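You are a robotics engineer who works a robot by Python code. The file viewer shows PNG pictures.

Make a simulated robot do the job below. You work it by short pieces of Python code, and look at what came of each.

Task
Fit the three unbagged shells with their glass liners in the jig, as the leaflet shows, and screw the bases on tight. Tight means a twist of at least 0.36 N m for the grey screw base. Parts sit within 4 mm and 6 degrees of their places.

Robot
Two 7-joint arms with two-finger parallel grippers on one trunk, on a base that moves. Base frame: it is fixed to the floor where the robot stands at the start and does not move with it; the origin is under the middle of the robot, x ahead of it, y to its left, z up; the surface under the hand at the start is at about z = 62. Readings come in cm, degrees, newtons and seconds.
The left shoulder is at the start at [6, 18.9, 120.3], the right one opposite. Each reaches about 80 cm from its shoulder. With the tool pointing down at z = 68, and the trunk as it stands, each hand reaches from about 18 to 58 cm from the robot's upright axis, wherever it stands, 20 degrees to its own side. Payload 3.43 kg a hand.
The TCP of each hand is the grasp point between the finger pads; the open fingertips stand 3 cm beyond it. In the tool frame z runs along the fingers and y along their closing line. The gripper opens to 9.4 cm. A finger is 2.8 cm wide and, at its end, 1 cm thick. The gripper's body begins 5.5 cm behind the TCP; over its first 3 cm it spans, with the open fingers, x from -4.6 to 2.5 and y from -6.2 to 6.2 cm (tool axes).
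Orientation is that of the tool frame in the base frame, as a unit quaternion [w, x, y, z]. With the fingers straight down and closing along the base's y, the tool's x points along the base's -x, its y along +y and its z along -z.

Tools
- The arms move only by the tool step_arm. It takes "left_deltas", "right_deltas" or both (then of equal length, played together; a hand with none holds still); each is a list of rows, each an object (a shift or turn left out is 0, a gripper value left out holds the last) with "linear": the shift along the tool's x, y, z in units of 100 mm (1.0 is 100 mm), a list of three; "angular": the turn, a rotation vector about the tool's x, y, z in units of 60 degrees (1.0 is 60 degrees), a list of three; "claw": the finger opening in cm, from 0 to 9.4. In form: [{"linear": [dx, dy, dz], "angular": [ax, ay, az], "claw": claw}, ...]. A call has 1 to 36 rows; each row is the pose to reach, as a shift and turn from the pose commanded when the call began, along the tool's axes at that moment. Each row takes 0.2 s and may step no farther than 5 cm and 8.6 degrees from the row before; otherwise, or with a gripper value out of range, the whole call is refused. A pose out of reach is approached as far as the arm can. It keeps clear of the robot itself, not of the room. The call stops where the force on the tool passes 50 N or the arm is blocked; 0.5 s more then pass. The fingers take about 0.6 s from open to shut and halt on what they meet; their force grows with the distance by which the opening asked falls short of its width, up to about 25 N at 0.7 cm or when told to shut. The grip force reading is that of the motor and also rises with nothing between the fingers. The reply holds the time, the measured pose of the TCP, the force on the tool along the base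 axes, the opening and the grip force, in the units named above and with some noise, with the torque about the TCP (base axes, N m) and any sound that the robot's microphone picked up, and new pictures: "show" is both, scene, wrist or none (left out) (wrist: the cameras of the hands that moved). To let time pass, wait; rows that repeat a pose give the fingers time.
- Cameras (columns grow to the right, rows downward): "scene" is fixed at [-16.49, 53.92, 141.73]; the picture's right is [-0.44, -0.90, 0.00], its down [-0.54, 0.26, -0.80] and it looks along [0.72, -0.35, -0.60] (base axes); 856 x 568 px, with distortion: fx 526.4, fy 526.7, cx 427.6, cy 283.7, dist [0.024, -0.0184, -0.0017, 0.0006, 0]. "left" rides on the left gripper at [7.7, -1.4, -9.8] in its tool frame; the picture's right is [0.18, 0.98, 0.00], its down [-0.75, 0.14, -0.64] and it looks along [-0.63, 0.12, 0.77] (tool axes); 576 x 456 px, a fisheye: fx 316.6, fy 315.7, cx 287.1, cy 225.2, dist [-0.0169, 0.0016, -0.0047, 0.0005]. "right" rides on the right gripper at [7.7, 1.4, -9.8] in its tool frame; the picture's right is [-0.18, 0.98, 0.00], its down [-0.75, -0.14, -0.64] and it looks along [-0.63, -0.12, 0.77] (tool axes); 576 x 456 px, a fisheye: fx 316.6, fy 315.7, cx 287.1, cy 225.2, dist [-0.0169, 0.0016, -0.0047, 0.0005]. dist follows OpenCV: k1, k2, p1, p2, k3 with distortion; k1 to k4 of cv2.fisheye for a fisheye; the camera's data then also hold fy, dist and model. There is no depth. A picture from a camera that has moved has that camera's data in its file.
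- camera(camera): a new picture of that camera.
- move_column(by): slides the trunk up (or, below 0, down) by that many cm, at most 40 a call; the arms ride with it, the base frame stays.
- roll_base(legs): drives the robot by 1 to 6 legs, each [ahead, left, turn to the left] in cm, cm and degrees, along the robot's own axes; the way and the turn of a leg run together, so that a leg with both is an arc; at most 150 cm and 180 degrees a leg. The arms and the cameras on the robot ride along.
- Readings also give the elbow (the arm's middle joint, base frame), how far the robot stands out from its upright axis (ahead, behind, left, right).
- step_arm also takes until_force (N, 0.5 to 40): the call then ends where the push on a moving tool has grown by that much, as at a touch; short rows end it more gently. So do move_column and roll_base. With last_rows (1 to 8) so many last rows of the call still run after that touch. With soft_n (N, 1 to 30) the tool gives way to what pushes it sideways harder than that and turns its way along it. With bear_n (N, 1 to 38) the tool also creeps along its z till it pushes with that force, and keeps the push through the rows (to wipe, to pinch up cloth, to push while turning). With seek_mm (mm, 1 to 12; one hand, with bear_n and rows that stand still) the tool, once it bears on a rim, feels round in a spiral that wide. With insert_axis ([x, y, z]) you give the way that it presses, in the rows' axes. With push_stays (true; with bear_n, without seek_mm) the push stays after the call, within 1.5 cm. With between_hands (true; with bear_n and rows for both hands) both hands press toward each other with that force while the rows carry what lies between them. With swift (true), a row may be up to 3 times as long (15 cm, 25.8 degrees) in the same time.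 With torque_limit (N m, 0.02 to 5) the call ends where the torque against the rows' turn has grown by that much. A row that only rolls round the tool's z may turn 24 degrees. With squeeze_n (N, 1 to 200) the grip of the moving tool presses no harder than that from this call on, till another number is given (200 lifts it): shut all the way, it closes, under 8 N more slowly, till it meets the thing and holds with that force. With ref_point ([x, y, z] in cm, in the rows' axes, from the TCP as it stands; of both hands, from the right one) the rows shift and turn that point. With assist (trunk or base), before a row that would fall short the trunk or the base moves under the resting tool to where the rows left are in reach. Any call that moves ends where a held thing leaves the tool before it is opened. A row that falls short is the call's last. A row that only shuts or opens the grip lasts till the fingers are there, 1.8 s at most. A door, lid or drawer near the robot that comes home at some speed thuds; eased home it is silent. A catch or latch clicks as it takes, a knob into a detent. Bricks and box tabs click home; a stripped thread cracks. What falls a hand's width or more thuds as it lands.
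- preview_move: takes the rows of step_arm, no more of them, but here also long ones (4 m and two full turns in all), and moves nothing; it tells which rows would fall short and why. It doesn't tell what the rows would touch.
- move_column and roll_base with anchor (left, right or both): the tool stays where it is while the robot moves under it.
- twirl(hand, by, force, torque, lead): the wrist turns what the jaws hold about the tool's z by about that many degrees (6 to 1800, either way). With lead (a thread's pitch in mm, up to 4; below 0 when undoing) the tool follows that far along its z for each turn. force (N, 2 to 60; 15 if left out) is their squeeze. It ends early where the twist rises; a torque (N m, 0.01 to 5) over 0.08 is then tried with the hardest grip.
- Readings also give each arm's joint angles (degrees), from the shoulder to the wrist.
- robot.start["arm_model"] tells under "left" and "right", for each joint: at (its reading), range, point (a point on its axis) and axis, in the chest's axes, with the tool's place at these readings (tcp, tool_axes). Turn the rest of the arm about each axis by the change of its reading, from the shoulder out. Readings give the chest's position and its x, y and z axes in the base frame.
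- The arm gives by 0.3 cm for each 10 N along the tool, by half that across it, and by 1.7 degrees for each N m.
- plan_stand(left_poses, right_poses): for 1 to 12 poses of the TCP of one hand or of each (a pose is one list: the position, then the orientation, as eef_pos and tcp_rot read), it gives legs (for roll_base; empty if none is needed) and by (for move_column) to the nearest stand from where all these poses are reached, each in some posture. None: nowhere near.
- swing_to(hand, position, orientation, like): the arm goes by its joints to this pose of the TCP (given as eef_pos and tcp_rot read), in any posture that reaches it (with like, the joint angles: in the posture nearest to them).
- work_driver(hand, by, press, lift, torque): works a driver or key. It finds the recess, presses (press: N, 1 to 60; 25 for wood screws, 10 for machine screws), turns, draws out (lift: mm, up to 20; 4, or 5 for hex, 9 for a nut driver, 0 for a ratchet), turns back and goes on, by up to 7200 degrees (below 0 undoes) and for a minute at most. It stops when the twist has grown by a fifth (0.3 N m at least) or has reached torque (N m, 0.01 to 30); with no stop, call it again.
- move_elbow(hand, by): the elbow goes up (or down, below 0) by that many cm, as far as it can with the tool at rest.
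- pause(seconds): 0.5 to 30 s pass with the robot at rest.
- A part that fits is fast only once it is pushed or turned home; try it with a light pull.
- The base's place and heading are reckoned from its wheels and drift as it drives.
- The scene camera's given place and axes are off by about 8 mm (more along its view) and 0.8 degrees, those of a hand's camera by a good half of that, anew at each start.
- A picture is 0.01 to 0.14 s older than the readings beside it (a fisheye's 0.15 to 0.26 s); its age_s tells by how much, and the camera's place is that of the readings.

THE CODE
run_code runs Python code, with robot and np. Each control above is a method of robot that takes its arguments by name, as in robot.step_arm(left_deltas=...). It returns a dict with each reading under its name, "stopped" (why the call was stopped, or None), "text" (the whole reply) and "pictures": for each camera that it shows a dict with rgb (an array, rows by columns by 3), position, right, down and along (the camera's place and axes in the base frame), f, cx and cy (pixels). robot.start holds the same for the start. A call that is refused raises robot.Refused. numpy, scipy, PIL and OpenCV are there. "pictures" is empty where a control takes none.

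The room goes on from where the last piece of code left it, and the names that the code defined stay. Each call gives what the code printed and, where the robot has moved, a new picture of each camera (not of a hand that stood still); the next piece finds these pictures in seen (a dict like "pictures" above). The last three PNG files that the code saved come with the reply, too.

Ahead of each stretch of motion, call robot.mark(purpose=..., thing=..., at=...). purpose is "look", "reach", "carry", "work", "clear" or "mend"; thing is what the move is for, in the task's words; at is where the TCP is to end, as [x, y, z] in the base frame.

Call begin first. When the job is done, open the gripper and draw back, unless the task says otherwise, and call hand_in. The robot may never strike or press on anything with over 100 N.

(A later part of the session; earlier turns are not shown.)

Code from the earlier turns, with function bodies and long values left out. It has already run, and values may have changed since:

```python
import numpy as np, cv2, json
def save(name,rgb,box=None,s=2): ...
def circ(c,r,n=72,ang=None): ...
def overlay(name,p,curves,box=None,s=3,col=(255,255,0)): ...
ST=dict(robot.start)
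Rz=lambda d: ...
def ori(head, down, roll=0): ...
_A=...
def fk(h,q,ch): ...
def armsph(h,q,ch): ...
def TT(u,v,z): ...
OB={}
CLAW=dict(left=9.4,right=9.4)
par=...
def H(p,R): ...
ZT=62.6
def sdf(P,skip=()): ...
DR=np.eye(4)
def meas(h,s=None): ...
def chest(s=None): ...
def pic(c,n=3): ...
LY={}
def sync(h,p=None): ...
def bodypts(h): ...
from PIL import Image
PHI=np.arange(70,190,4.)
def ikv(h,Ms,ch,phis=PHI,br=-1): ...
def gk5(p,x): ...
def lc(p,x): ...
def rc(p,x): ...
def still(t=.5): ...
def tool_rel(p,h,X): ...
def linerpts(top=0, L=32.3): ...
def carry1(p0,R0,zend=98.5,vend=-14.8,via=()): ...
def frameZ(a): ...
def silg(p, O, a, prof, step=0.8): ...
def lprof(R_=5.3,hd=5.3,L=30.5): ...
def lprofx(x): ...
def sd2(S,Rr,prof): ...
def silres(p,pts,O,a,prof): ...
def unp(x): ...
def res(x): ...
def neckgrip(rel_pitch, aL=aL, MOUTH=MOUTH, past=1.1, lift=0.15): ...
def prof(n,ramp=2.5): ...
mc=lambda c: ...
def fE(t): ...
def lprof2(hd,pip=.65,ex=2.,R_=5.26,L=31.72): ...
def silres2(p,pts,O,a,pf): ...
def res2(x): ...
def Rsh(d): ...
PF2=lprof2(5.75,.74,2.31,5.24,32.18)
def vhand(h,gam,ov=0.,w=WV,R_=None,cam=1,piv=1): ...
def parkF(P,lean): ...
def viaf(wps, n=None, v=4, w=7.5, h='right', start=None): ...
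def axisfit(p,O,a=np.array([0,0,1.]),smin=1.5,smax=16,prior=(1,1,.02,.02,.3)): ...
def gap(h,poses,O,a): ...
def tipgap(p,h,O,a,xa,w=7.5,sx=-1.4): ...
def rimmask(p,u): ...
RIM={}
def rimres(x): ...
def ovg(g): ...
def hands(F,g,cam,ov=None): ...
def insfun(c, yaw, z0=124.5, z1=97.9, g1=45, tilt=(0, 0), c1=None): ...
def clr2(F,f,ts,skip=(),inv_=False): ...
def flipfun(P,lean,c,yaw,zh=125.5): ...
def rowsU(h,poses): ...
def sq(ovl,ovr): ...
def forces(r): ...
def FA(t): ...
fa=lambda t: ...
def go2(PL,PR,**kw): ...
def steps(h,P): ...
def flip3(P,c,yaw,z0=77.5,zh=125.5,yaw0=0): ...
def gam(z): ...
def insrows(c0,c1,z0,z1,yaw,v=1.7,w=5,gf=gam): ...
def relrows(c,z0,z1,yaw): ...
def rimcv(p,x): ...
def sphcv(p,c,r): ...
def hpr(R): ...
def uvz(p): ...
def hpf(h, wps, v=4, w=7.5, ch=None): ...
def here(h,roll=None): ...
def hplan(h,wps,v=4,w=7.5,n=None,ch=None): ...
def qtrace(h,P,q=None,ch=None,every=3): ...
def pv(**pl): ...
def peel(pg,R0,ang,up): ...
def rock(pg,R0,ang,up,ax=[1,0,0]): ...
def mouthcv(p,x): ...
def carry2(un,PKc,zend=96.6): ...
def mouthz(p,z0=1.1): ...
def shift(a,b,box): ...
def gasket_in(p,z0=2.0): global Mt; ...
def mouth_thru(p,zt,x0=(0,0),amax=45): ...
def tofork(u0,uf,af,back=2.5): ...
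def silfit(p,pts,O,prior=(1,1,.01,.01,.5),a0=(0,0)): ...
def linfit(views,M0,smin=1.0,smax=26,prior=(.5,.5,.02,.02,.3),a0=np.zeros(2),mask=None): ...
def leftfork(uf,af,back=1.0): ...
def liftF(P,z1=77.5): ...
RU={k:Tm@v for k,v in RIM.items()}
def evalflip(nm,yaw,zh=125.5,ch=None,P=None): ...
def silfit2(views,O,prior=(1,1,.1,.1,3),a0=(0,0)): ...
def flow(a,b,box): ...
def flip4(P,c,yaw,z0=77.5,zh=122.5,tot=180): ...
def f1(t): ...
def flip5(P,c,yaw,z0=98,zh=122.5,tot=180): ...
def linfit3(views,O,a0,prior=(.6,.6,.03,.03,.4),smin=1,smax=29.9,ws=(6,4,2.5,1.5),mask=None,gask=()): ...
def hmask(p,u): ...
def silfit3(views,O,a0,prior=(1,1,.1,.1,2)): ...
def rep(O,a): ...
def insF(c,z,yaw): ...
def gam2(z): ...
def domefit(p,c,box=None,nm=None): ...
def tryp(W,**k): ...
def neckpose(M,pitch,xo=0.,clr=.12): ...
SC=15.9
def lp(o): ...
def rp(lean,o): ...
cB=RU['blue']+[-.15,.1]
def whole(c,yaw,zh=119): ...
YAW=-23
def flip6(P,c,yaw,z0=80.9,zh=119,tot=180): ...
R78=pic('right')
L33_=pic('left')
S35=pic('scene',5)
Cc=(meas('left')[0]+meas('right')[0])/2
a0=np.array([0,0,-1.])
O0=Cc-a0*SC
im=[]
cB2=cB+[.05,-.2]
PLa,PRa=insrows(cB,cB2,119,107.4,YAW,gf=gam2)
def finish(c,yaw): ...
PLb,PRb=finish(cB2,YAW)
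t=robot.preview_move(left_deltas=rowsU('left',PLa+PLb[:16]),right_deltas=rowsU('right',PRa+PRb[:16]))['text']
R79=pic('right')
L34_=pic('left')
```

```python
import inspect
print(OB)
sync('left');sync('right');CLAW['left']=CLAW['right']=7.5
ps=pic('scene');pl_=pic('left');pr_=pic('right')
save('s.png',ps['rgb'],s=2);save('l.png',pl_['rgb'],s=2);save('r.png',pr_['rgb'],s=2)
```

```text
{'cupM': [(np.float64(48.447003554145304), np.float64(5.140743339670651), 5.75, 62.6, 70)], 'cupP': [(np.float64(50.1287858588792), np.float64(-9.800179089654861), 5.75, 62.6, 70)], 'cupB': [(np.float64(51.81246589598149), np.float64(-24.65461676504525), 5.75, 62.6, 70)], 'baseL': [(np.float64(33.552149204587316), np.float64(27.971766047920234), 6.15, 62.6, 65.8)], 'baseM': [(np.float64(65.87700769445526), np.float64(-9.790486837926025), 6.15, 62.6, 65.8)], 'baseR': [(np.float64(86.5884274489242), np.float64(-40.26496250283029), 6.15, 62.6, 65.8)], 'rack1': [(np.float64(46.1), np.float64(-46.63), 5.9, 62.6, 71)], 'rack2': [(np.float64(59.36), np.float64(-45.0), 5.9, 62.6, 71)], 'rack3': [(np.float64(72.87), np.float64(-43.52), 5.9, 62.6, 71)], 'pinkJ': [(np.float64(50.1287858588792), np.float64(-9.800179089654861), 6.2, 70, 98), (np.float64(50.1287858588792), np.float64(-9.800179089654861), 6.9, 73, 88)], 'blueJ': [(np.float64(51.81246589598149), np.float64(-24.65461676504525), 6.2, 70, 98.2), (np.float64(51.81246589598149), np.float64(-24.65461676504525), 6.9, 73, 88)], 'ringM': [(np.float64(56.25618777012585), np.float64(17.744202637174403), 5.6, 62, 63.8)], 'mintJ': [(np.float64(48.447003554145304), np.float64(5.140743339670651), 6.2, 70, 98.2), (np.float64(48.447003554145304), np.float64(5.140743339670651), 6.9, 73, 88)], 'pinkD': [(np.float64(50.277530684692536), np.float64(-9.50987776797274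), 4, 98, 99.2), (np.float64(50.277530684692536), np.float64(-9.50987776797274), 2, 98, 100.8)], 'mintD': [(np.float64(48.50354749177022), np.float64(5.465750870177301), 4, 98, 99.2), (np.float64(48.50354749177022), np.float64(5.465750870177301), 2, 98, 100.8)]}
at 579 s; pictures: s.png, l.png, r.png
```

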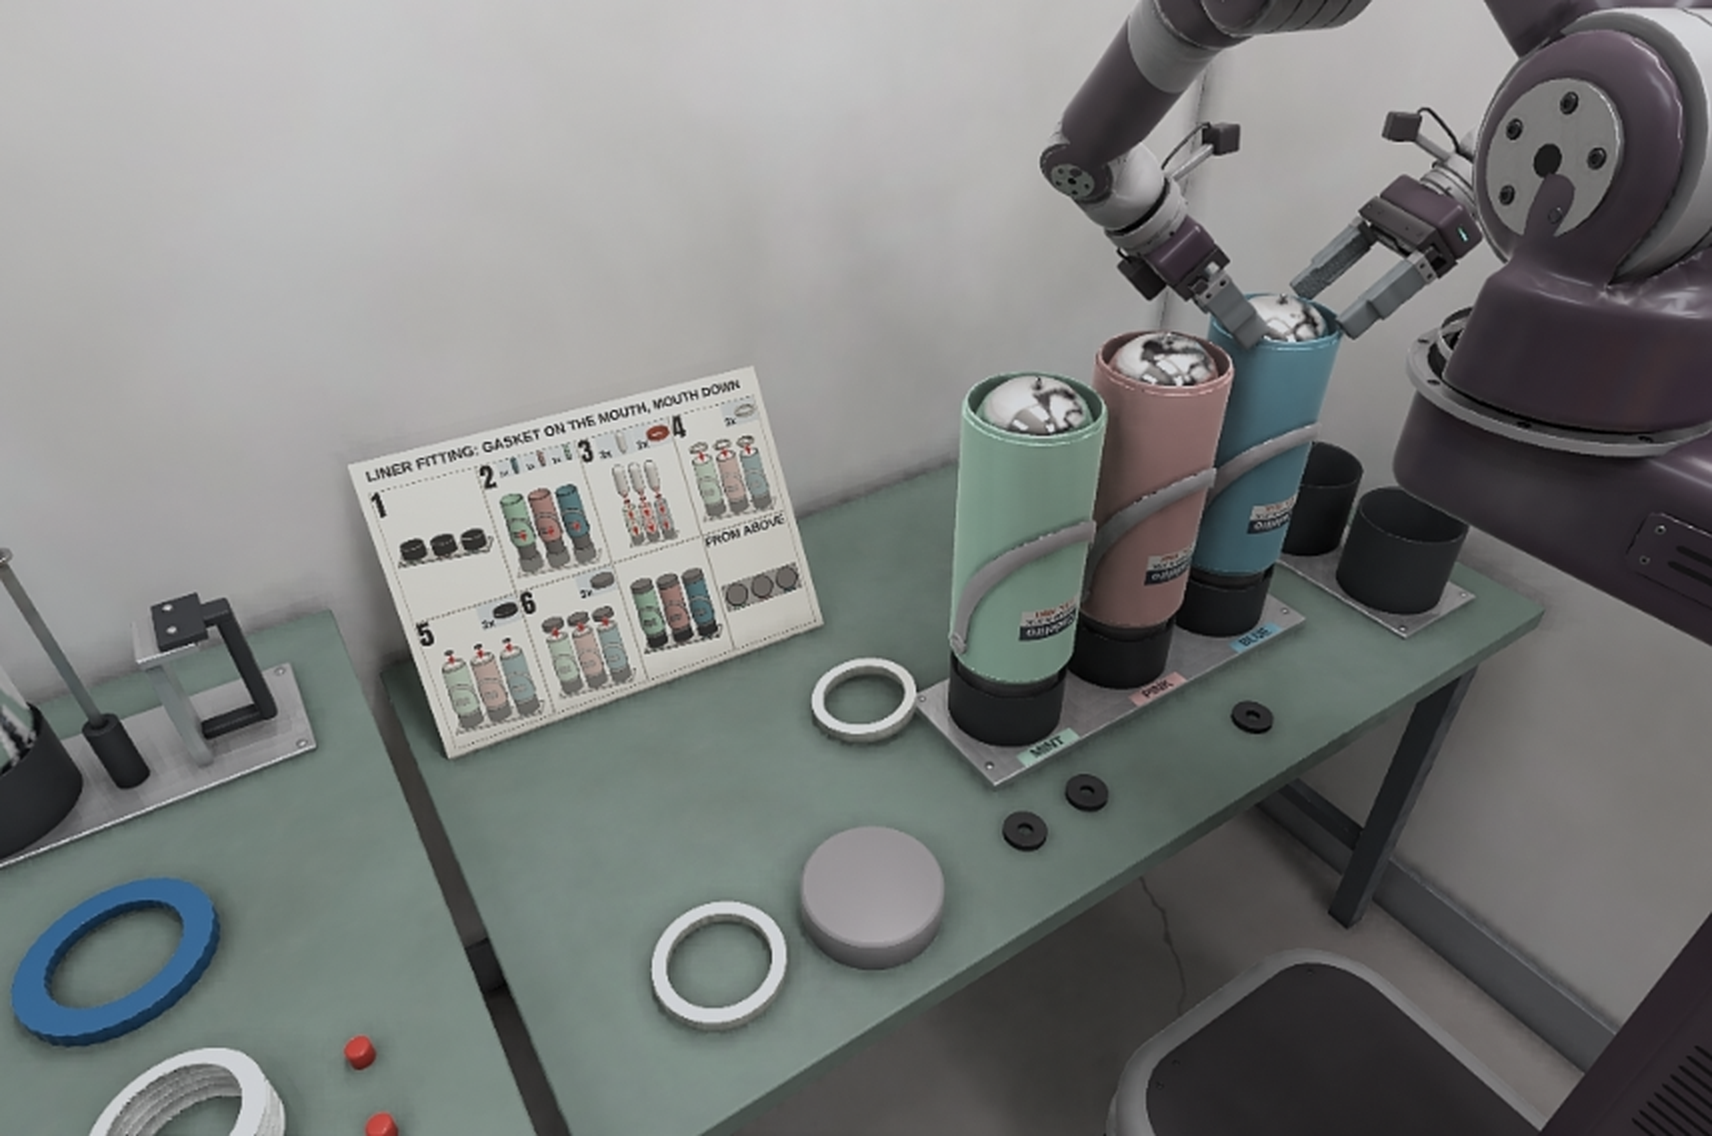

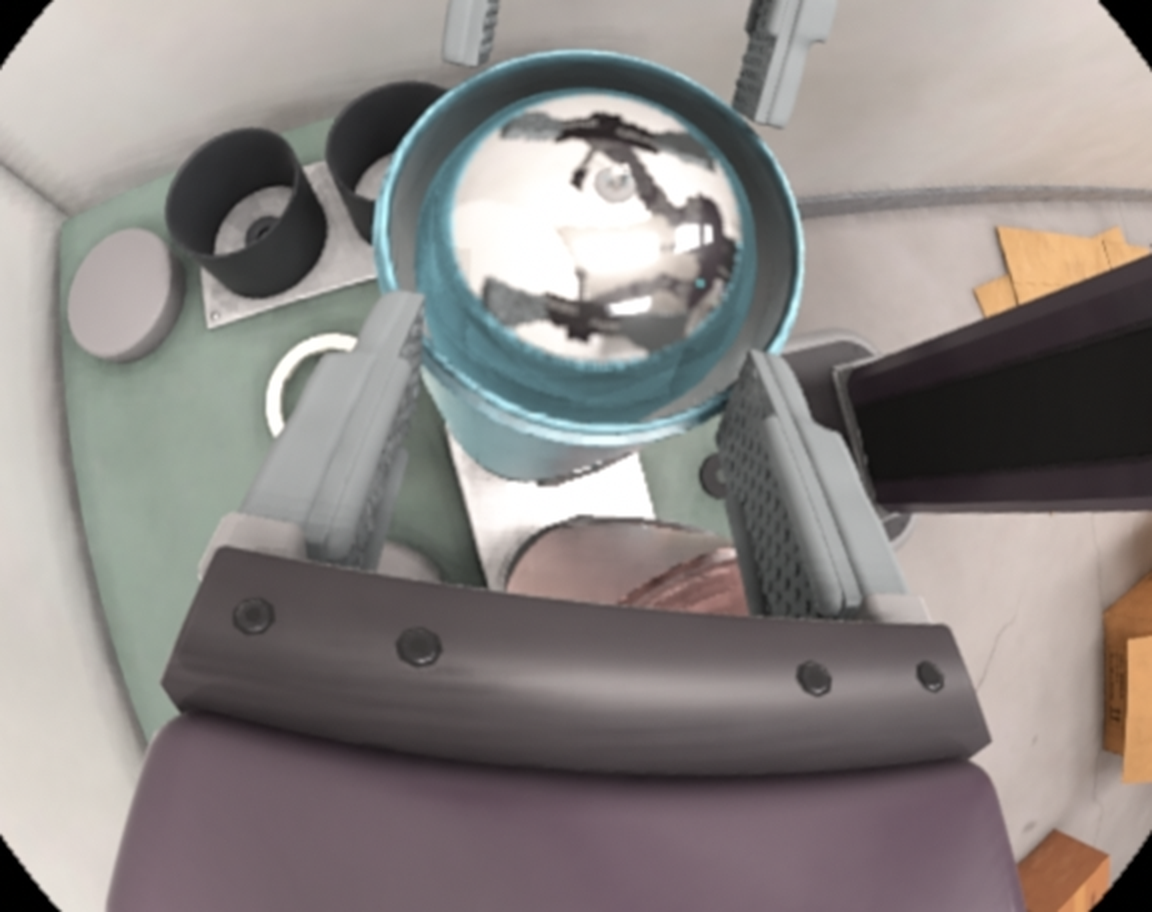

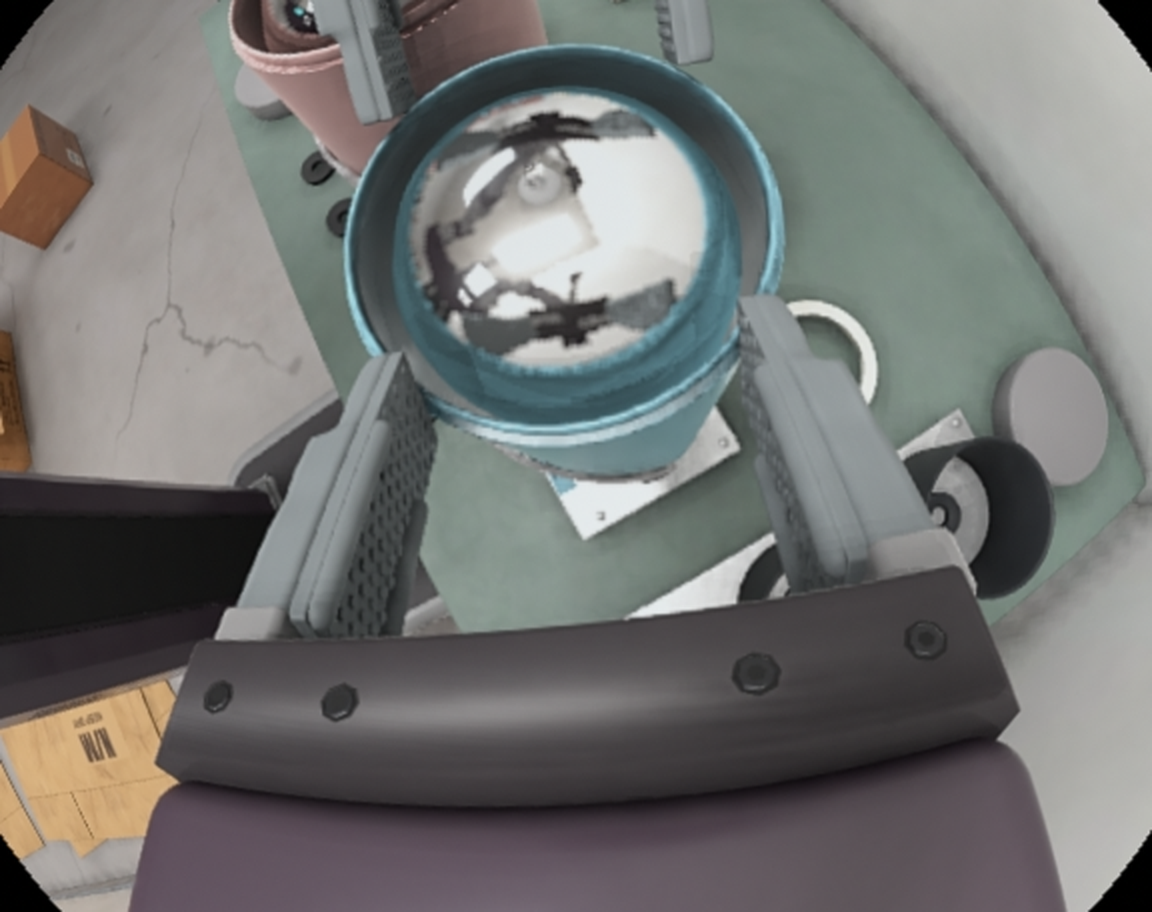

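```python
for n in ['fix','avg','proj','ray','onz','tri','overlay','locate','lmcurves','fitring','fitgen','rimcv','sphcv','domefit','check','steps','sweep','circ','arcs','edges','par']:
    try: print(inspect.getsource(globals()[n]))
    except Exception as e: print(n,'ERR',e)
ps=pic('scene',10)
save('s.png',ps['rgb'],box=(170,175,420,385),s=7)
```

```text
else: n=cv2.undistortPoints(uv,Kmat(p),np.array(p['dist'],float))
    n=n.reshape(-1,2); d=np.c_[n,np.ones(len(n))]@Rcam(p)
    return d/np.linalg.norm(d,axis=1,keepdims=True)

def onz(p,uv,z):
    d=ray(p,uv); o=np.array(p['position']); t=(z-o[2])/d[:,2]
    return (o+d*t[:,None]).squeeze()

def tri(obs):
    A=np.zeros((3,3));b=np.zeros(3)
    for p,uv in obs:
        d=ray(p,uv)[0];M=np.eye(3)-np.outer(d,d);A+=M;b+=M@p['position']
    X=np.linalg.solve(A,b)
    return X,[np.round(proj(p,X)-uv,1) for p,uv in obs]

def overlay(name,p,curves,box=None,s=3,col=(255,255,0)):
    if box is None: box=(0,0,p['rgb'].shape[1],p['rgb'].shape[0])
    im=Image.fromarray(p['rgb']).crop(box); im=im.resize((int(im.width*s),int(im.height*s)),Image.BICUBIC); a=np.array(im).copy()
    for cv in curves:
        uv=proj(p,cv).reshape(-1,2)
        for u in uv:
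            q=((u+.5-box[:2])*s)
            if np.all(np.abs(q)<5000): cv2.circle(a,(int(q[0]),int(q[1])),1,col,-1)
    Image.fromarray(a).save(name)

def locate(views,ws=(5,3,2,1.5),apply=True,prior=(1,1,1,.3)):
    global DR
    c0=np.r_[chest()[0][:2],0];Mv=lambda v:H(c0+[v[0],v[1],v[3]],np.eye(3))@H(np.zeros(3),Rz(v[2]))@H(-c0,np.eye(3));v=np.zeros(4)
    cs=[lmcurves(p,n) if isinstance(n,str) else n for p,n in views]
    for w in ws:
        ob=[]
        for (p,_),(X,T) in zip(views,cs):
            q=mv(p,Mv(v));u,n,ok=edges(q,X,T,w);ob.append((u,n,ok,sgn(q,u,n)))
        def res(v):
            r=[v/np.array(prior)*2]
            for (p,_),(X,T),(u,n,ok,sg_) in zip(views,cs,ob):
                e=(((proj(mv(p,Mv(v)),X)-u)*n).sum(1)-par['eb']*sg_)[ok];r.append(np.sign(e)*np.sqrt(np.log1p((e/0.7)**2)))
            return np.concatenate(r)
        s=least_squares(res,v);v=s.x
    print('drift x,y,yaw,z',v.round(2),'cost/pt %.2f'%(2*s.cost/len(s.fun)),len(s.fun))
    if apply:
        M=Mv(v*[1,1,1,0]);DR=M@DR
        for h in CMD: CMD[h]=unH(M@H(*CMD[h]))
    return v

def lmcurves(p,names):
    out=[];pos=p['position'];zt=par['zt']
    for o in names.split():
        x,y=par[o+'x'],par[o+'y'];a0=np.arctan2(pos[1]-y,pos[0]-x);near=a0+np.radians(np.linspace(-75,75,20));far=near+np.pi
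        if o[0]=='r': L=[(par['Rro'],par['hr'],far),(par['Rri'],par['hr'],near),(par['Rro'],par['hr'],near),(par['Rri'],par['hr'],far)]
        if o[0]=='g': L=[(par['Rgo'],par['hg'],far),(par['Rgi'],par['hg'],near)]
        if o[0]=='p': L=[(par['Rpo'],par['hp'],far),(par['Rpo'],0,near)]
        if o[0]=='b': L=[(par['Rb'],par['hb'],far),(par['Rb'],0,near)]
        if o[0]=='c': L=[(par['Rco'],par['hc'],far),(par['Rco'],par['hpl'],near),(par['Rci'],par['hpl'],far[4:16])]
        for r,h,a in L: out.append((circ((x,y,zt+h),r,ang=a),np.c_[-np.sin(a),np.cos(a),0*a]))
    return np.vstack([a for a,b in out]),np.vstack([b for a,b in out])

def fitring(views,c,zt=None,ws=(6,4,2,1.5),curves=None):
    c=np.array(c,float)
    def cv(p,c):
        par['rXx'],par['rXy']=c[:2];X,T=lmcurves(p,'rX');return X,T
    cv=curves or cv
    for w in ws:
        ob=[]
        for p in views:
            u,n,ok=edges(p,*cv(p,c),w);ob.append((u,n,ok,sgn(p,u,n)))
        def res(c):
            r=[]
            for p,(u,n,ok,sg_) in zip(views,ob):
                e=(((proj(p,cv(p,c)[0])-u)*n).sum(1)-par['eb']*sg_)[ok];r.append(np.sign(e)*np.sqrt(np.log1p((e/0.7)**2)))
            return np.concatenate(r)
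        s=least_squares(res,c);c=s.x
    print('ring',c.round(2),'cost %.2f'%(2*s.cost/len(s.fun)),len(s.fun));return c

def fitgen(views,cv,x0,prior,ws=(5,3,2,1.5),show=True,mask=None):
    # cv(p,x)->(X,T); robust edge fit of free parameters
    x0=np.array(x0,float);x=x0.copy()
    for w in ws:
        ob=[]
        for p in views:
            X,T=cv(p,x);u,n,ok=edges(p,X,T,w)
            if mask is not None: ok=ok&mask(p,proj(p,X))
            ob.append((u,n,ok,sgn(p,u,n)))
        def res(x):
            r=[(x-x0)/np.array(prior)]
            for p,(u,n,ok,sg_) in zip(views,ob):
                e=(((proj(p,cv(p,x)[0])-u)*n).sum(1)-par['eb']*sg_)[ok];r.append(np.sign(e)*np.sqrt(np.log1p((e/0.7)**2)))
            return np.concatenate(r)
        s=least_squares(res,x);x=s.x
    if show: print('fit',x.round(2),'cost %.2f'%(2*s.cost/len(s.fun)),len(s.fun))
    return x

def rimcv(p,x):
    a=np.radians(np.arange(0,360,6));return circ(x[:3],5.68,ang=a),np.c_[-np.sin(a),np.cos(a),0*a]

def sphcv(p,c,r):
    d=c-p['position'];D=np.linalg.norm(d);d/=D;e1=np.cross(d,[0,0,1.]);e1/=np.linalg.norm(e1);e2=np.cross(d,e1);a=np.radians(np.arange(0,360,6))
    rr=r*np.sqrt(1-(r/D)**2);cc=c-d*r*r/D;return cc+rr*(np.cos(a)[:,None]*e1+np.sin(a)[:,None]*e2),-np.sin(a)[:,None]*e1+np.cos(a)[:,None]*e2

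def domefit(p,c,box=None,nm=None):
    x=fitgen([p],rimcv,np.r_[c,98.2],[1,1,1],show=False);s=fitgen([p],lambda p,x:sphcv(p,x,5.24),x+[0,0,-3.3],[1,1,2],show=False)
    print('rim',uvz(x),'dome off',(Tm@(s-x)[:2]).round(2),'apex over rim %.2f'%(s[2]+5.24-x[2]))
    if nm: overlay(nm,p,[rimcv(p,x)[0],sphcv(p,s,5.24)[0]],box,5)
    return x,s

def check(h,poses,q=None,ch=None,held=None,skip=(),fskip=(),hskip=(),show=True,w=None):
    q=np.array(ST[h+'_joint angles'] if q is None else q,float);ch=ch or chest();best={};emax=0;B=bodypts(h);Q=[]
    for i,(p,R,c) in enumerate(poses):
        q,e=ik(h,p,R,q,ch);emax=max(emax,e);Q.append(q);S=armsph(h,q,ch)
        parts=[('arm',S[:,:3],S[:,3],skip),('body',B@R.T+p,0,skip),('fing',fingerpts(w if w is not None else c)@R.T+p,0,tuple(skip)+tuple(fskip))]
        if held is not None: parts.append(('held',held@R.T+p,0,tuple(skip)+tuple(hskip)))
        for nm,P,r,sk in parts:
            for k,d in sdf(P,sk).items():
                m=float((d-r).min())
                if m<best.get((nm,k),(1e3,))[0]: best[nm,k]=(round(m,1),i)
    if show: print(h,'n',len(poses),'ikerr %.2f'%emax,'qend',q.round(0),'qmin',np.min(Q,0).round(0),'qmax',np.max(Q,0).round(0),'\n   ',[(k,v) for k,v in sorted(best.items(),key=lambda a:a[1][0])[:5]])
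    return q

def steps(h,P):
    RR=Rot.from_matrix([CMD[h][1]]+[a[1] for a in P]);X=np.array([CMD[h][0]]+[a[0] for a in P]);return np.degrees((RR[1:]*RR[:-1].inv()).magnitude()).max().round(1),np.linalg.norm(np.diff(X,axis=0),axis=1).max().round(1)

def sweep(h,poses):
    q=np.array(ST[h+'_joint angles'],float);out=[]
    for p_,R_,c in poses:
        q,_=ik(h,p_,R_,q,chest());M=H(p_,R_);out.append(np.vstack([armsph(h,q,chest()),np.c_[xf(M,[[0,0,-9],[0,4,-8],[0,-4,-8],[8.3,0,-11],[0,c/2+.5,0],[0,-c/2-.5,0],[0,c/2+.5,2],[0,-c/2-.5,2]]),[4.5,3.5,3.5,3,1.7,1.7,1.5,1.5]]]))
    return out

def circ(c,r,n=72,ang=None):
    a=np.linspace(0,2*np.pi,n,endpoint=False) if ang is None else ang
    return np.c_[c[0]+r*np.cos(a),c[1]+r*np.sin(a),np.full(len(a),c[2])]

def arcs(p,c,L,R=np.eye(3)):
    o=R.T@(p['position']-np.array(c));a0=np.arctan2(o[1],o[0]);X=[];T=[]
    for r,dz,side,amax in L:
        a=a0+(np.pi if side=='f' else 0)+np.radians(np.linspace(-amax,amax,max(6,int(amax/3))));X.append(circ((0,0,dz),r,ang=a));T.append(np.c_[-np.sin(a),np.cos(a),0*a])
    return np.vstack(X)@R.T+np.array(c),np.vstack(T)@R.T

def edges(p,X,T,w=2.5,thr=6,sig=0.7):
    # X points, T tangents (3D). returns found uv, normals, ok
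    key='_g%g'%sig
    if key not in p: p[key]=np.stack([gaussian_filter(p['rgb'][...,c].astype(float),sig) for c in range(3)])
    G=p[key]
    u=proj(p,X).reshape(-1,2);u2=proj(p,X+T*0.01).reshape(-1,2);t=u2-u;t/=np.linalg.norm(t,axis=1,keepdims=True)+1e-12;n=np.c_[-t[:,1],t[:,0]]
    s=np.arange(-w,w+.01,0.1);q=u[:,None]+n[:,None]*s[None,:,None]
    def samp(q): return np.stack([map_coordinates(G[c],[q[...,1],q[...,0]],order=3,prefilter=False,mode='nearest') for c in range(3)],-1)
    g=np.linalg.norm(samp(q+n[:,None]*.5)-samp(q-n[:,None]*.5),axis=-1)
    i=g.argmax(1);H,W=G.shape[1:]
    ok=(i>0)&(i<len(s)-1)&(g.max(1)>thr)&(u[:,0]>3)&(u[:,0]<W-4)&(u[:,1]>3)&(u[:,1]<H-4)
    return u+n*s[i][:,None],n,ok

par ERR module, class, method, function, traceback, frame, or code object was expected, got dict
at 579 s; pictures: s.png
```

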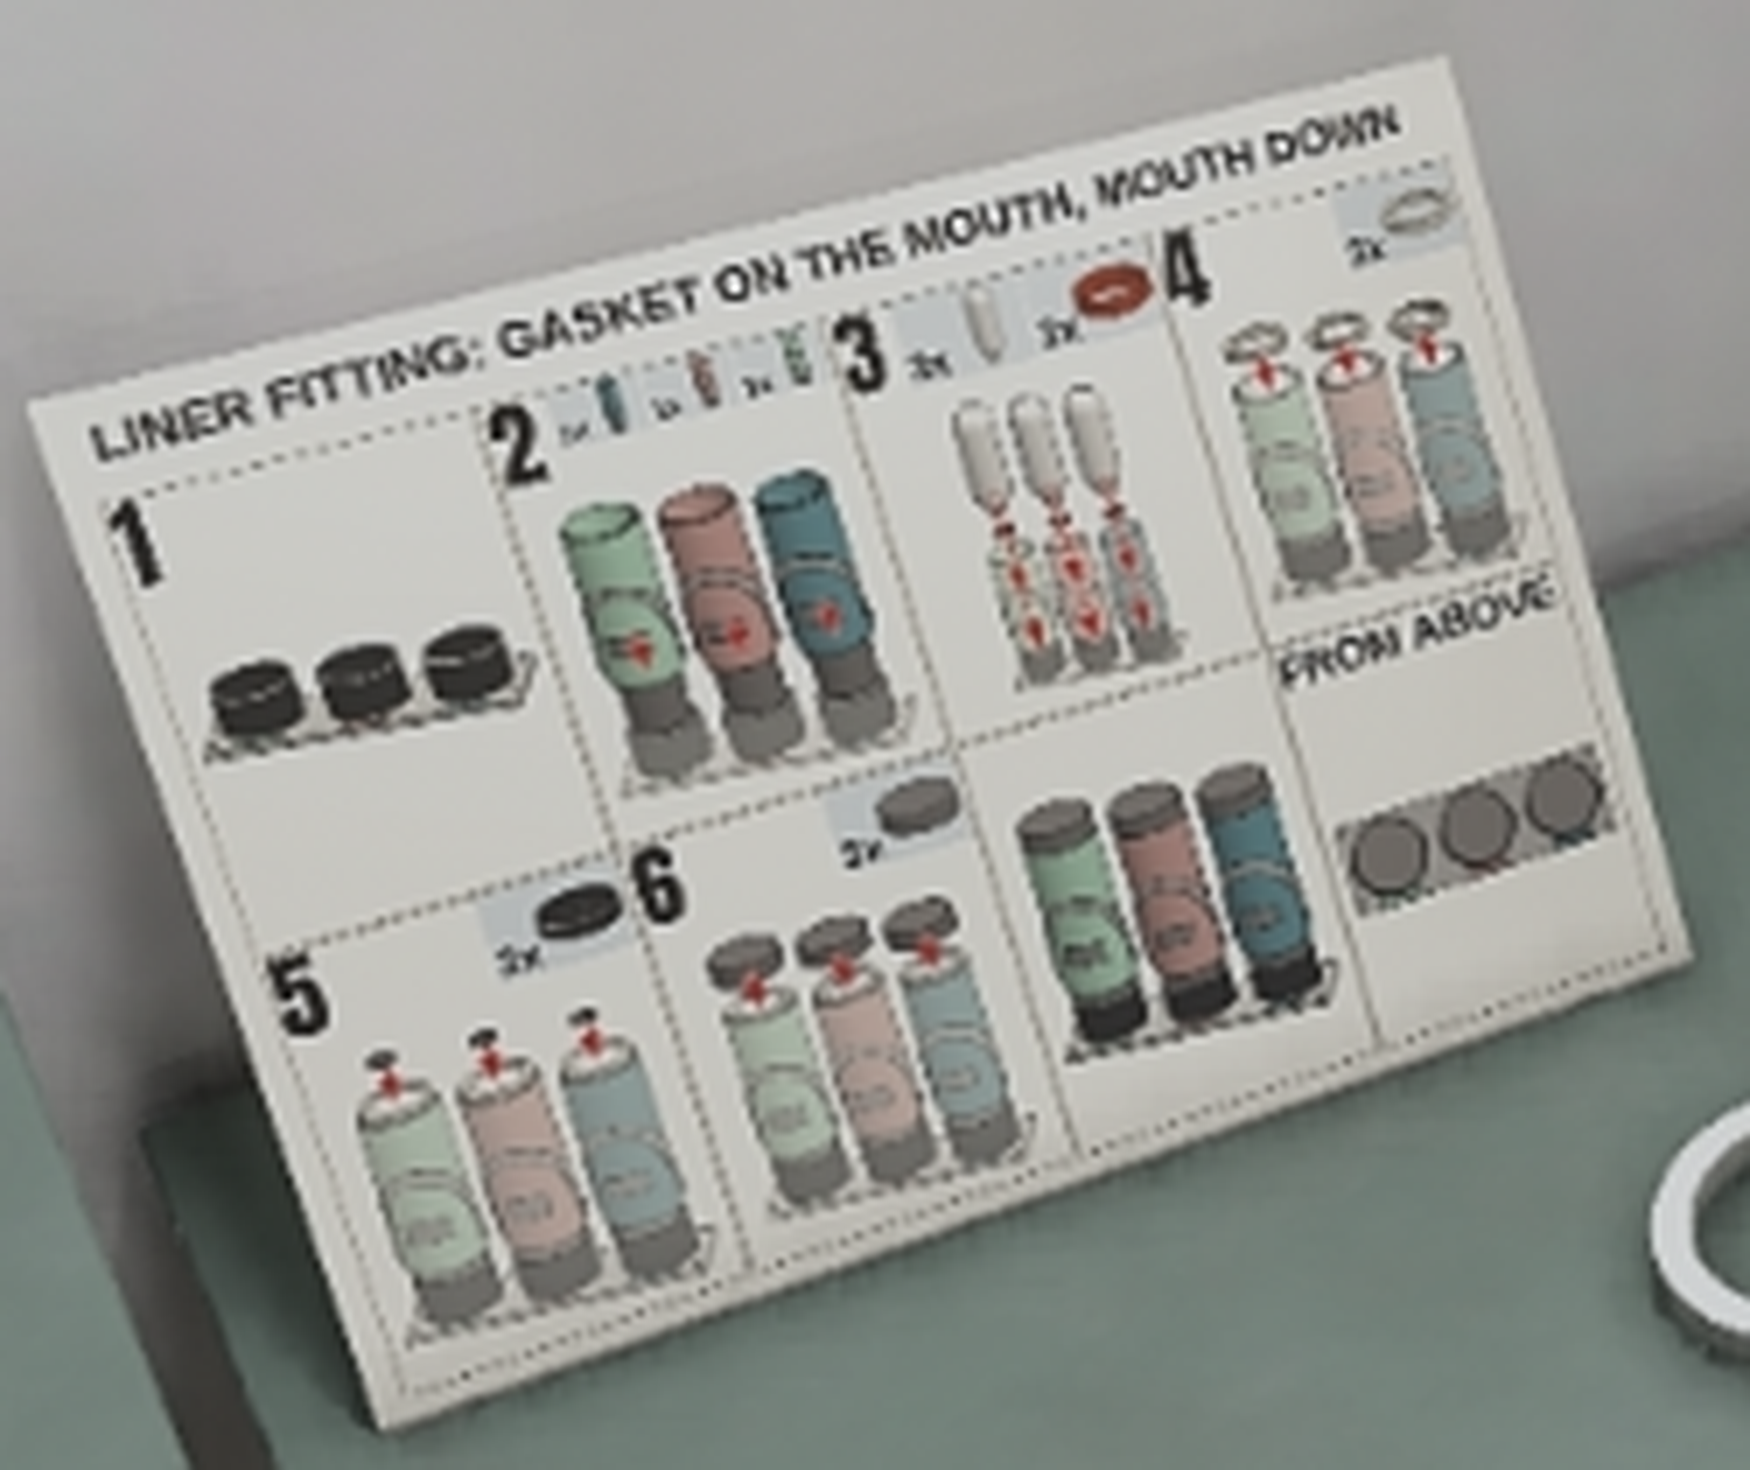

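```python
print({k:round(float(v),2) for k,v in par.items()});print(PHI,LY,ZT);print(ST['text'])
print(uvz(chest()[0]),DR.round(3))
save('s.png',ps['rgb'],box=(310,310,560,530),s=6)
save('l.png',pl_['rgb'],box=(20,30,220,230),s=6)
```

```text
{'zt': 62.68, 'Rro': 5.51, 'Rri': 4.19, 'hr': 0.94, 'Rgo': 2.47, 'Rgi': 1.75, 'hg': 0.49, 'Rpo': 2.11, 'hp': 0.03, 'Rb': 6.08, 'hb': 3.05, 'Rco': 5.66, 'hc': 7.27, 'hpl': 0.76, 'Rci': 4.97, 'ringLx': 34.09, 'ringLy': 41.63, 'ringMx': 56.26, 'ringMy': 17.74, 'ringRx': 67.54, 'ringRy': -27.77, 'g1x': 44.39, 'g1y': 32.3, 'g2x': 42.22, 'g2y': 51.33, 'g3x': 39.2, 'g3y': -27.59, 'p1x': 34.48, 'p1y': 11.77, 'p2x': 35.66, 'p2y': 4.02, 'p3x': 35.95, 'p3y': -16.67, 'baseLx': 33.55, 'baseLy': 27.97, 'baseMx': 65.88, 'baseMy': -9.79, 'baseRx': 86.59, 'baseRy': -40.26, 'cupMx': 48.45, 'cupMy': 5.14, 'cupPx': 50.13, 'cupPy': -9.8, 'cupBx': 51.81, 'cupBy': -24.65, 'S0': 0.56, 'S1': -0.14, 'S2': 1.96, 'S3': -0.17, 'S4': -0.01, 'S5': 0.69, 'L0': -0.04, 'L1': -0.11, 'L2': -0.13, 'L3': 0.45, 'L4': -0.12, 'L5': -0.15, 'R0': 0.0, 'R1': -0.23, 'R2': 0.05, 'R3': 0.19, 'R4': -0.07, 'R5': -0.31, 'fxa': 1.37, 'fxb': -1.37, 'fz': 2.82, 'fy': 4.8, 'eb': -0.81, 's_pinkx': 55.96, 's_pinky': 37.36, 's_bluex': 70.6, 's_bluey': 5.69, 's_mintx': 82.24, 's_minty': -19.09, 's_zt': 96.89, 's_Rt': 4.6, 's_zc': 88.94, 's_Rc': 5.04, 's_zs': 88.04, 's_Rs': 6.07, 's_Rl': 6.13, 'rXx': 56.26, 'rXy': 17.74, 'gXx': 44.36, 'gXy': 32.29}
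[ 70.  74.  78.  82.  86.  90.  94.  98. 102. 106. 110. 114. 118. 122.
 126. 130. 134. 138. 142. 146. 150. 154. 158. 162. 166. 170. 174. 178.
 182. 186.] {} 62.6
clock: 579.1
left_eef_pos: [53.8, -19.05, 100.39]
left_tcp_rot: [-0.31, -0.546, 0.745, -0.225]
left_wrist_force: [0.4, -0.1, -0.7]
left_mean force: [-0.16, 0.8, 0.39]
left_torque: [0.01, 0.02, -0.04]
left_width: 7.5
left_grasp_force: 0.0
left_joint angles: [-15.8, 46.2, 54.8, 34.2, -128.6, -64.0, -128.9]
left_elbow: [36.9, -1.21, 131.94]
right_eef_pos: [50.02, -31.43, 100.39]
right_tcp_rot: [-0.227, 0.742, 0.549, 0.309]
right_wrist_force: [-0.3, 0.5, 0.4]
right_mean force: [-0.05, -0.16, -0.05]
right_torque: [0.03, 0.02, 0.0]
right_width: 7.47
right_grasp_force: 0.1
right_joint angles: [25.0, 5.2, 95.6, 49.2, -117.9, -53.3, -141.8]
right_elbow: [29.84, -39.82, 136.52]
trunk travel left (down, up): [-84.5, 14.5]
robot x, y, heading: [6.83, -16.19, 5.6]
stands out: [57.7, 25.5, 26.9, 38.2]
chest position: [6.88, -16.2, 127.25]
chest axes: [[0.9954, 0.0961, -0.0017], [-0.0961, 0.9954, 0.0007], [0.0017, -0.0005, 1.0]]
stops so far: 1, the hardest at 61 N
[  4.89 -16.9  127.25] [[ 1.    -0.017  0.    -0.376]
 [ 0.017  1.     0.    -0.156]
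 [ 0.     0.     1.     0.   ]
 [ 0.     0.     0.     1.   ]]
at 579 s; pictures: s.png, l.png
```

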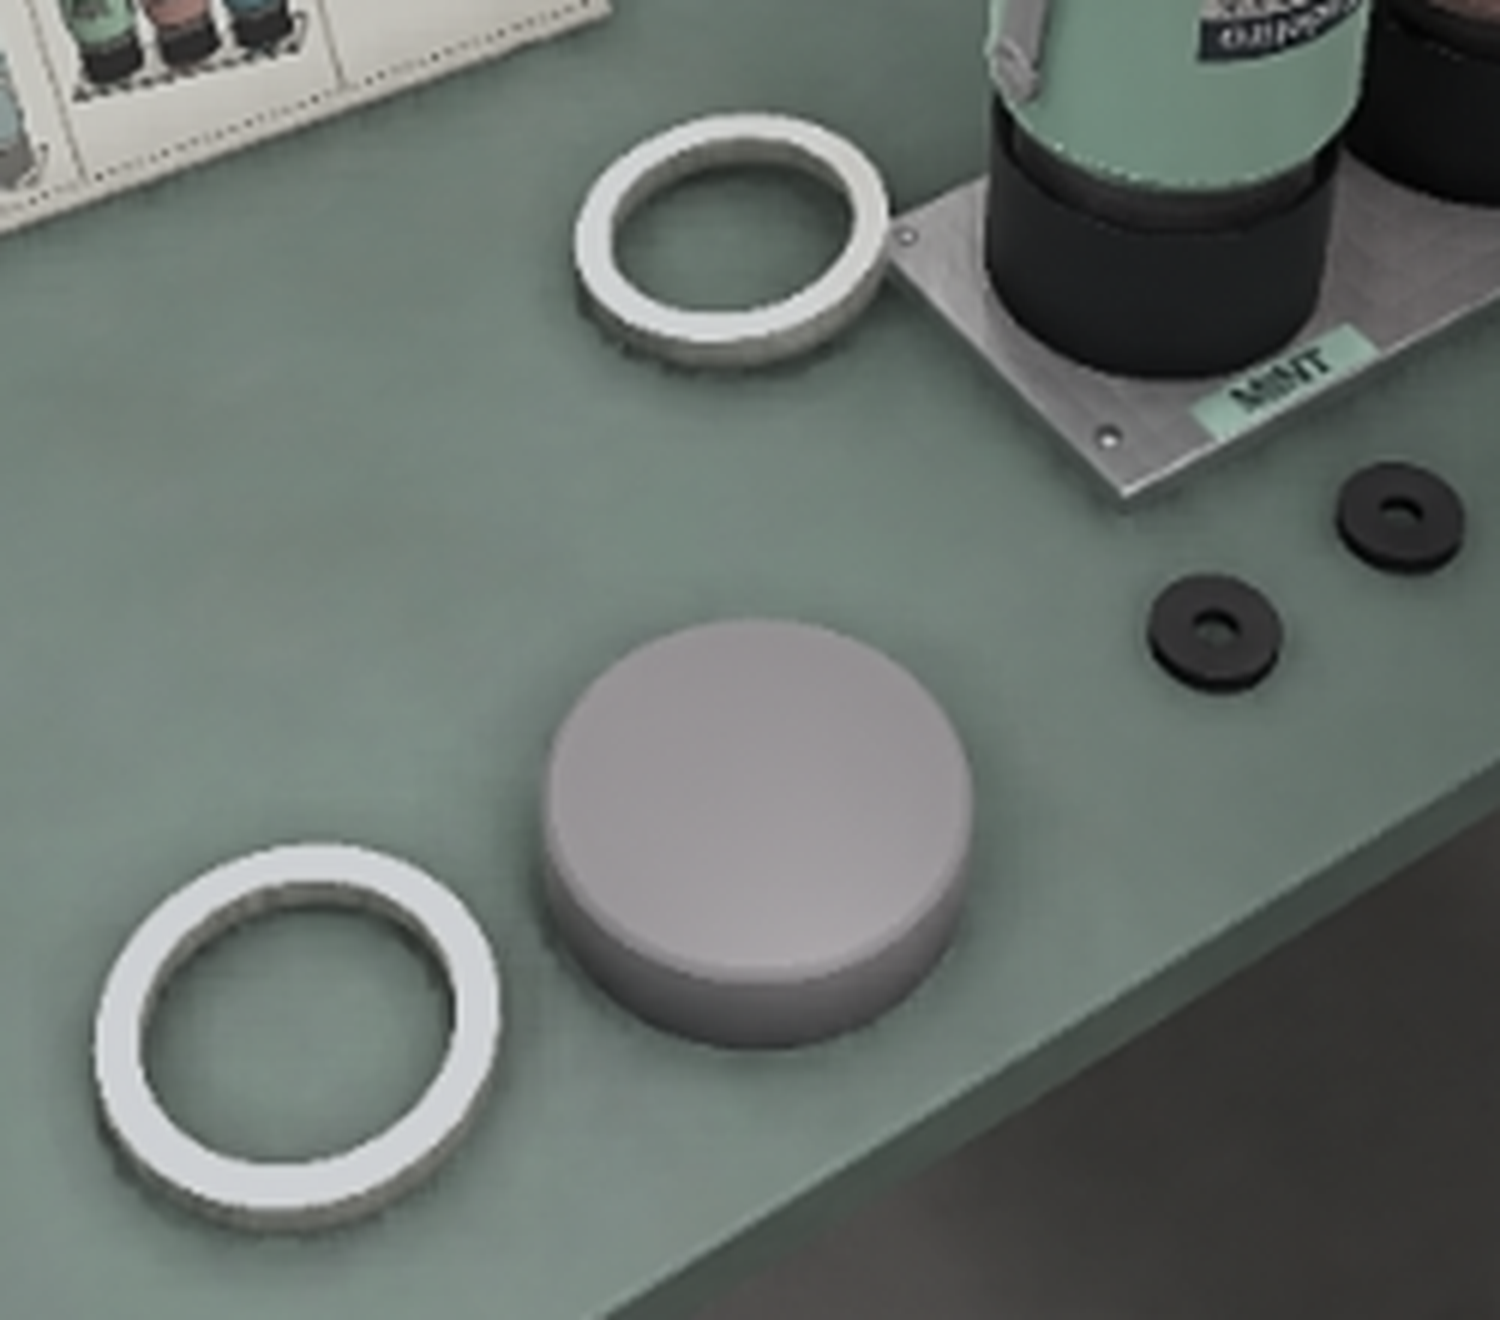

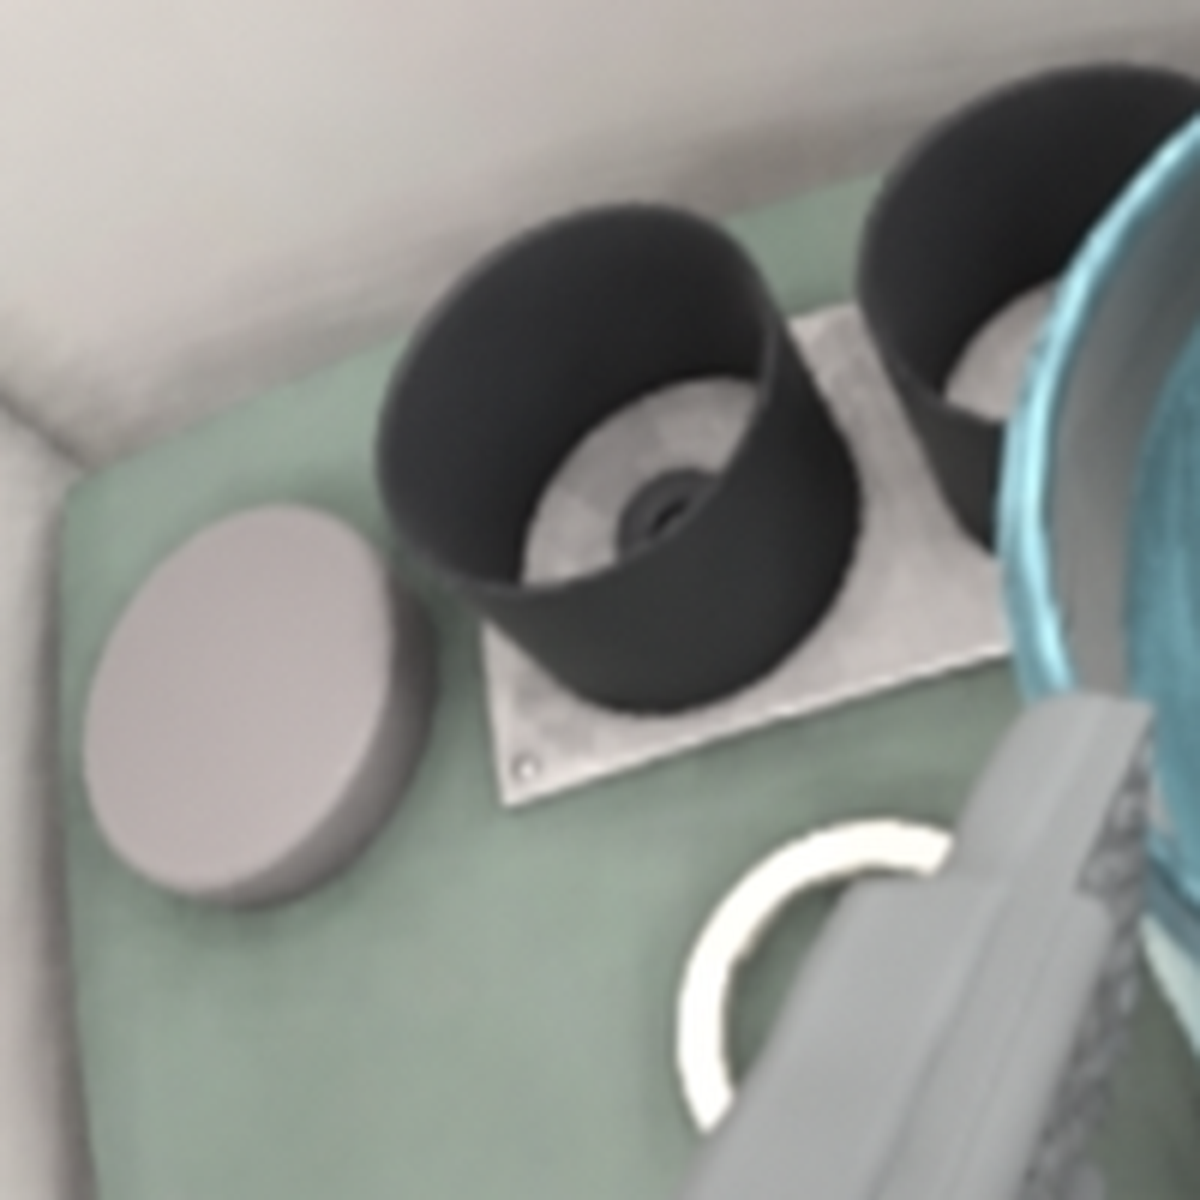

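```python
OB['blueD']=[(RIM['blue'][0],RIM['blue'][1],4,98,99.2),(RIM['blue'][0],RIM['blue'][1],2,98,100.8)]
def chs(u,v,z,hd=6.5): return (TT(u,v,z),Rz(hd))
def vert(hd): return ori(hd,90,0)   # camera toward heading+180
def clr(h,p,R,ch,w=3,skip=('table',),fskip=()):
    m,Q,W=ikv(h,[H(p,R)],ch);ok=np.where(m[0]>2)[0]
    if len(ok)==0: return None
    out=[]
    for i in ok:
        S=armsph(h,Q[0,i],ch);d={k:(x-S[:,3]).min() for k,x in sdf(S[:,:3],skip).items()};k=min(d,key=d.get);out.append((round(d[k],1),k,PHI[i]))
    d={k:x.min() for k,x in sdf(bodypts(h)@R.T+p,skip).items()};k=min(d,key=d.get)
    return max(out),min(out),(round(d[k],1),k),round(m[0].max())
def pinch(c,az,side,z,r=4.73):
    # TCP at azimuth az (table frame) from the ring centre c; closing line radial; side=+1: ring centre along tool +y
    a=np.radians(az);p=TT(c[0]+r*np.cos(a),c[1]+r*np.sin(a),z);return p,vert(6.5+az+90*side)
p,R=pinch((0,0),-90,1,0);print(R.round(2),R.T@(-p))
for nm,h,c,stands in (('M','left',(57.9,11.2),[(5,-17,114),(12,-17,116),(12,-22,116),(12,-26,116)]),('R','right',(63.9,-35.3),[(12,-22,112),(12,-26,112),(12,-30,112),(12,-34,112),(12,-30,118)])):
    for st in stands:
        res=[]
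        for az in range(-180,180,15):
            for side in (1,-1):
                x=clr(h,*pinch(c,az,side,65.2),chs(*st),skip=('table','ringM'))
                if x: res.append((min(x[1][0],x[2][0]),az,side,x))
        res.sort(key=lambda a:-a[0]);print(nm,st)
        for r_ in res[:3]: print('    ',r_)
```

```text
[[-0.99 -0.11  0.  ]
 [-0.11  0.99  0.  ]
 [ 0.    0.   -1.  ]] [0.   4.73 0.  ]
M (5, -17, 114)
M (12, -17, 116)
M (12, -22, 116)
M (12, -26, 116)
R (12, -22, 112)
R (12, -26, 112)
R (12, -30, 112)
R (12, -34, 112)
R (12, -30, 118)
at 579 s; pictures: none, as the robot has not moved
```

```python
def ikall(h,p,R,ch,br,phis=np.arange(70,187,2.)):
    m,Q,W=ikv(h,[H(p,R)],ch,phis,br);rg=_A[h][5].copy();rg[1,1]=114;rg[2,0]=-12;Q=Q[0].copy();Q[:,6]=(Q[:,6]+180)%360-180
    mm=np.minimum(Q-rg[:,0],rg[:,1]-Q).min(-1);mm[m[0]<=-50]=-99;return mm,Q,phis
def clr(h,p,R,ch,skip=('table',),brs=(1,),mg=1):
    out=[];mx=-99
    for br in brs:
        m,Q,ph=ikall(h,p,R,ch,br);mx=max(mx,m.max());ok=np.where(m>mg)[0]
        for i in (ok[[0,len(ok)//2,-1]] if len(ok) else []):
            S=armsph(h,Q[i],ch);d={k:(x-S[:,3]).min() for k,x in sdf(S[:,:3],skip).items()};k=min(d,key=d.get);out.append((float(round(d[k],1)),k,int(ph[i])))
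    if not out: return None
    d={k:x.min() for k,x in sdf(bodypts(h)@R.T+p,skip).items()};k=min(d,key=d.get)
    return max(out),min(out),(float(round(d[k],1)),k),round(mx)
p,R=pinch((38.6,37.5),-90,1,65.2);m,Q,ph=ikall('left',p,R,chs(5,-17,116),1);i=m.argmax();print(Q[i].round(0),fk('left',Q[i],chs(5,-17,116))[0]-p)
for nm,h,c,stands in (('M','left',(57.9,11.2),[(5,-17,114),(12,-17,116),(12,-22,116),(12,-26,116)]),('R','right',(63.9,-35.3),[(12,-22,112),(12,-26,112),(12,-30,112),(12,-34,112),(12,-30,118)])):
    for st in stands:
        res=[]
        for az in range(-180,180,15):
            for side in (1,-1):
                x=clr(h,*pinch(c,az,side,65.2),chs(*st),skip=('table','ringM'))
                if x: res.append((min(x[1][0],x[2][0]),az,side,x))
        res.sort(key=lambda a:-a[0]);print(nm,st)
        for r_ in res[:3]: print('    ',r_)
```

```text
[ 48.  79.  33.  48.  -0.  20. -48.] [ 0.0535789  -0.01089809 -0.01938231]
M (5, -17, 114)
     (2.5, 105, -1, ((3.3, 'mintJ', 150), (2.5, 'mintJ', 134), (3.4, 'mintJ'), 22))
     (2.4, 120, 1, ((3.0, 'mintJ', 152), (2.4, 'mintJ', 136), (4.7, 'mintJ'), 5))
     (2.2, 90, 1, ((3.1, 'mintJ', 146), (2.2, 'mintJ', 132), (5.1, 'mintJ'), 9))
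M (12, -17, 116)
     (2.5, 105, -1, ((5.2, 'mintJ', 166), (2.5, 'mintJ', 146), (3.4, 'mintJ'), 35))
     (2.3, 90, 1, ((5.4, 'mintJ', 164), (2.3, 'mintJ', 144), (5.1, 'mintJ'), 11))
     (2.3, 90, -1, ((5.4, 'mintJ', 164), (2.3, 'mintJ', 144), (5.1, 'mintJ'), 33))
M (12, -22, 116)
     (0.9, 105, 1, ((4.2, 'mintJ', 162), (0.9, 'mintJ', 142), (4.9, 'mintJ'), 3))
     (0.9, 105, -1, ((4.2, 'mintJ', 162), (0.9, 'mintJ', 142), (3.4, 'mintJ'), 31))
     (0.7, 120, -1, ((3.8, 'mintJ', 164), (1.0, 'mintJ', 144), (0.7, 'mintJ'), 33))
M (12, -26, 116)
     (0.1, 120, -1, ((2.8, 'mintJ', 160), (0.1, 'mintJ', 142), (0.7, 'mintJ'), 29))
     (-0.2, 135, 1, ((2.4, 'mintJ', 162), (-0.2, 'mintJ', 144), (3.7, 'mintJ'), 6))
     (-0.3, 105, 1, ((2.7, 'mintJ', 156), (-0.3, 'mintJ', 140), (4.9, 'mintJ'), 7))
R (12, -22, 112)
     (-0.6, -105, -1, ((2.3, 'blueJ', 158), (-0.6, 'blueJ', 138), (0.3, 'rack3'), 8))
     (-0.8, -105, 1, ((2.3, 'blueJ', 158), (-0.6, 'blueJ', 138), (-0.8, 'blueJ'), 31))
     (-0.8, -90, 1, ((2.8, 'blueJ', 156), (-0.8, 'blueJ', 136), (-0.3, 'rack3'), 27))
R (12, -26, 112)
     (0.3, -105, -1, ((2.7, 'blueJ', 158), (0.4, 'blueJ', 138), (0.3, 'rack3'), 13))
     (0.0, -120, -1, ((2.0, 'blueJ', 160), (0.0, 'blueJ', 140), (2.1, 'rack2'), 29))
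     (-0.3, -90, 1, ((2.9, 'blueJ', 154), (0.4, 'blueJ', 136), (-0.3, 'rack3'), 27))
R (12, -30, 112)
     (0.9, -120, -1, ((2.2, 'blueJ', 158), (0.9, 'blueJ', 138), (2.1, 'rack2'), 31))
     (0.7, -45, 1, ((1.9, 'blueJ', 142), (0.7, 'blueJ', 128), (1.1, 'rack3'), 15))
     (0.7, -45, -1, ((1.9, 'blueJ', 142), (0.7, 'blueJ', 128), (1.1, 'rack3'), 15))
R (12, -34, 112)
     (1.8, -120, -1, ((2.4, 'blueJ', 156), (1.8, 'blueJ', 138), (2.1, 'rack2'), 29))
     (1.4, -30, 1, ((1.4, 'blueJ', 132), (1.4, 'blueJ', 128), (3.2, 'rack3'), 7))
     (1.4, -30, -1, ((1.4, 'blueJ', 132), (1.4, 'blueJ', 128), (2.5, 'rack3'), 7))
R (12, -30, 118)
     (0.9, -120, -1, ((1.9, 'blueJ', 156), (0.9, 'blueJ', 140), (2.1, 'rack2'), 24))
     (0.3, -105, -1, ((2.4, 'blueJ', 152), (1.5, 'blueJ', 138), (0.3, 'rack3'), 18))
     (0.2, -135, -1, ((1.2, 'blueJ', 158), (0.2, 'blueJ', 142), (1.8, 'rack2'), 26))
at 579 s; pictures: none, as the robot has not moved
```

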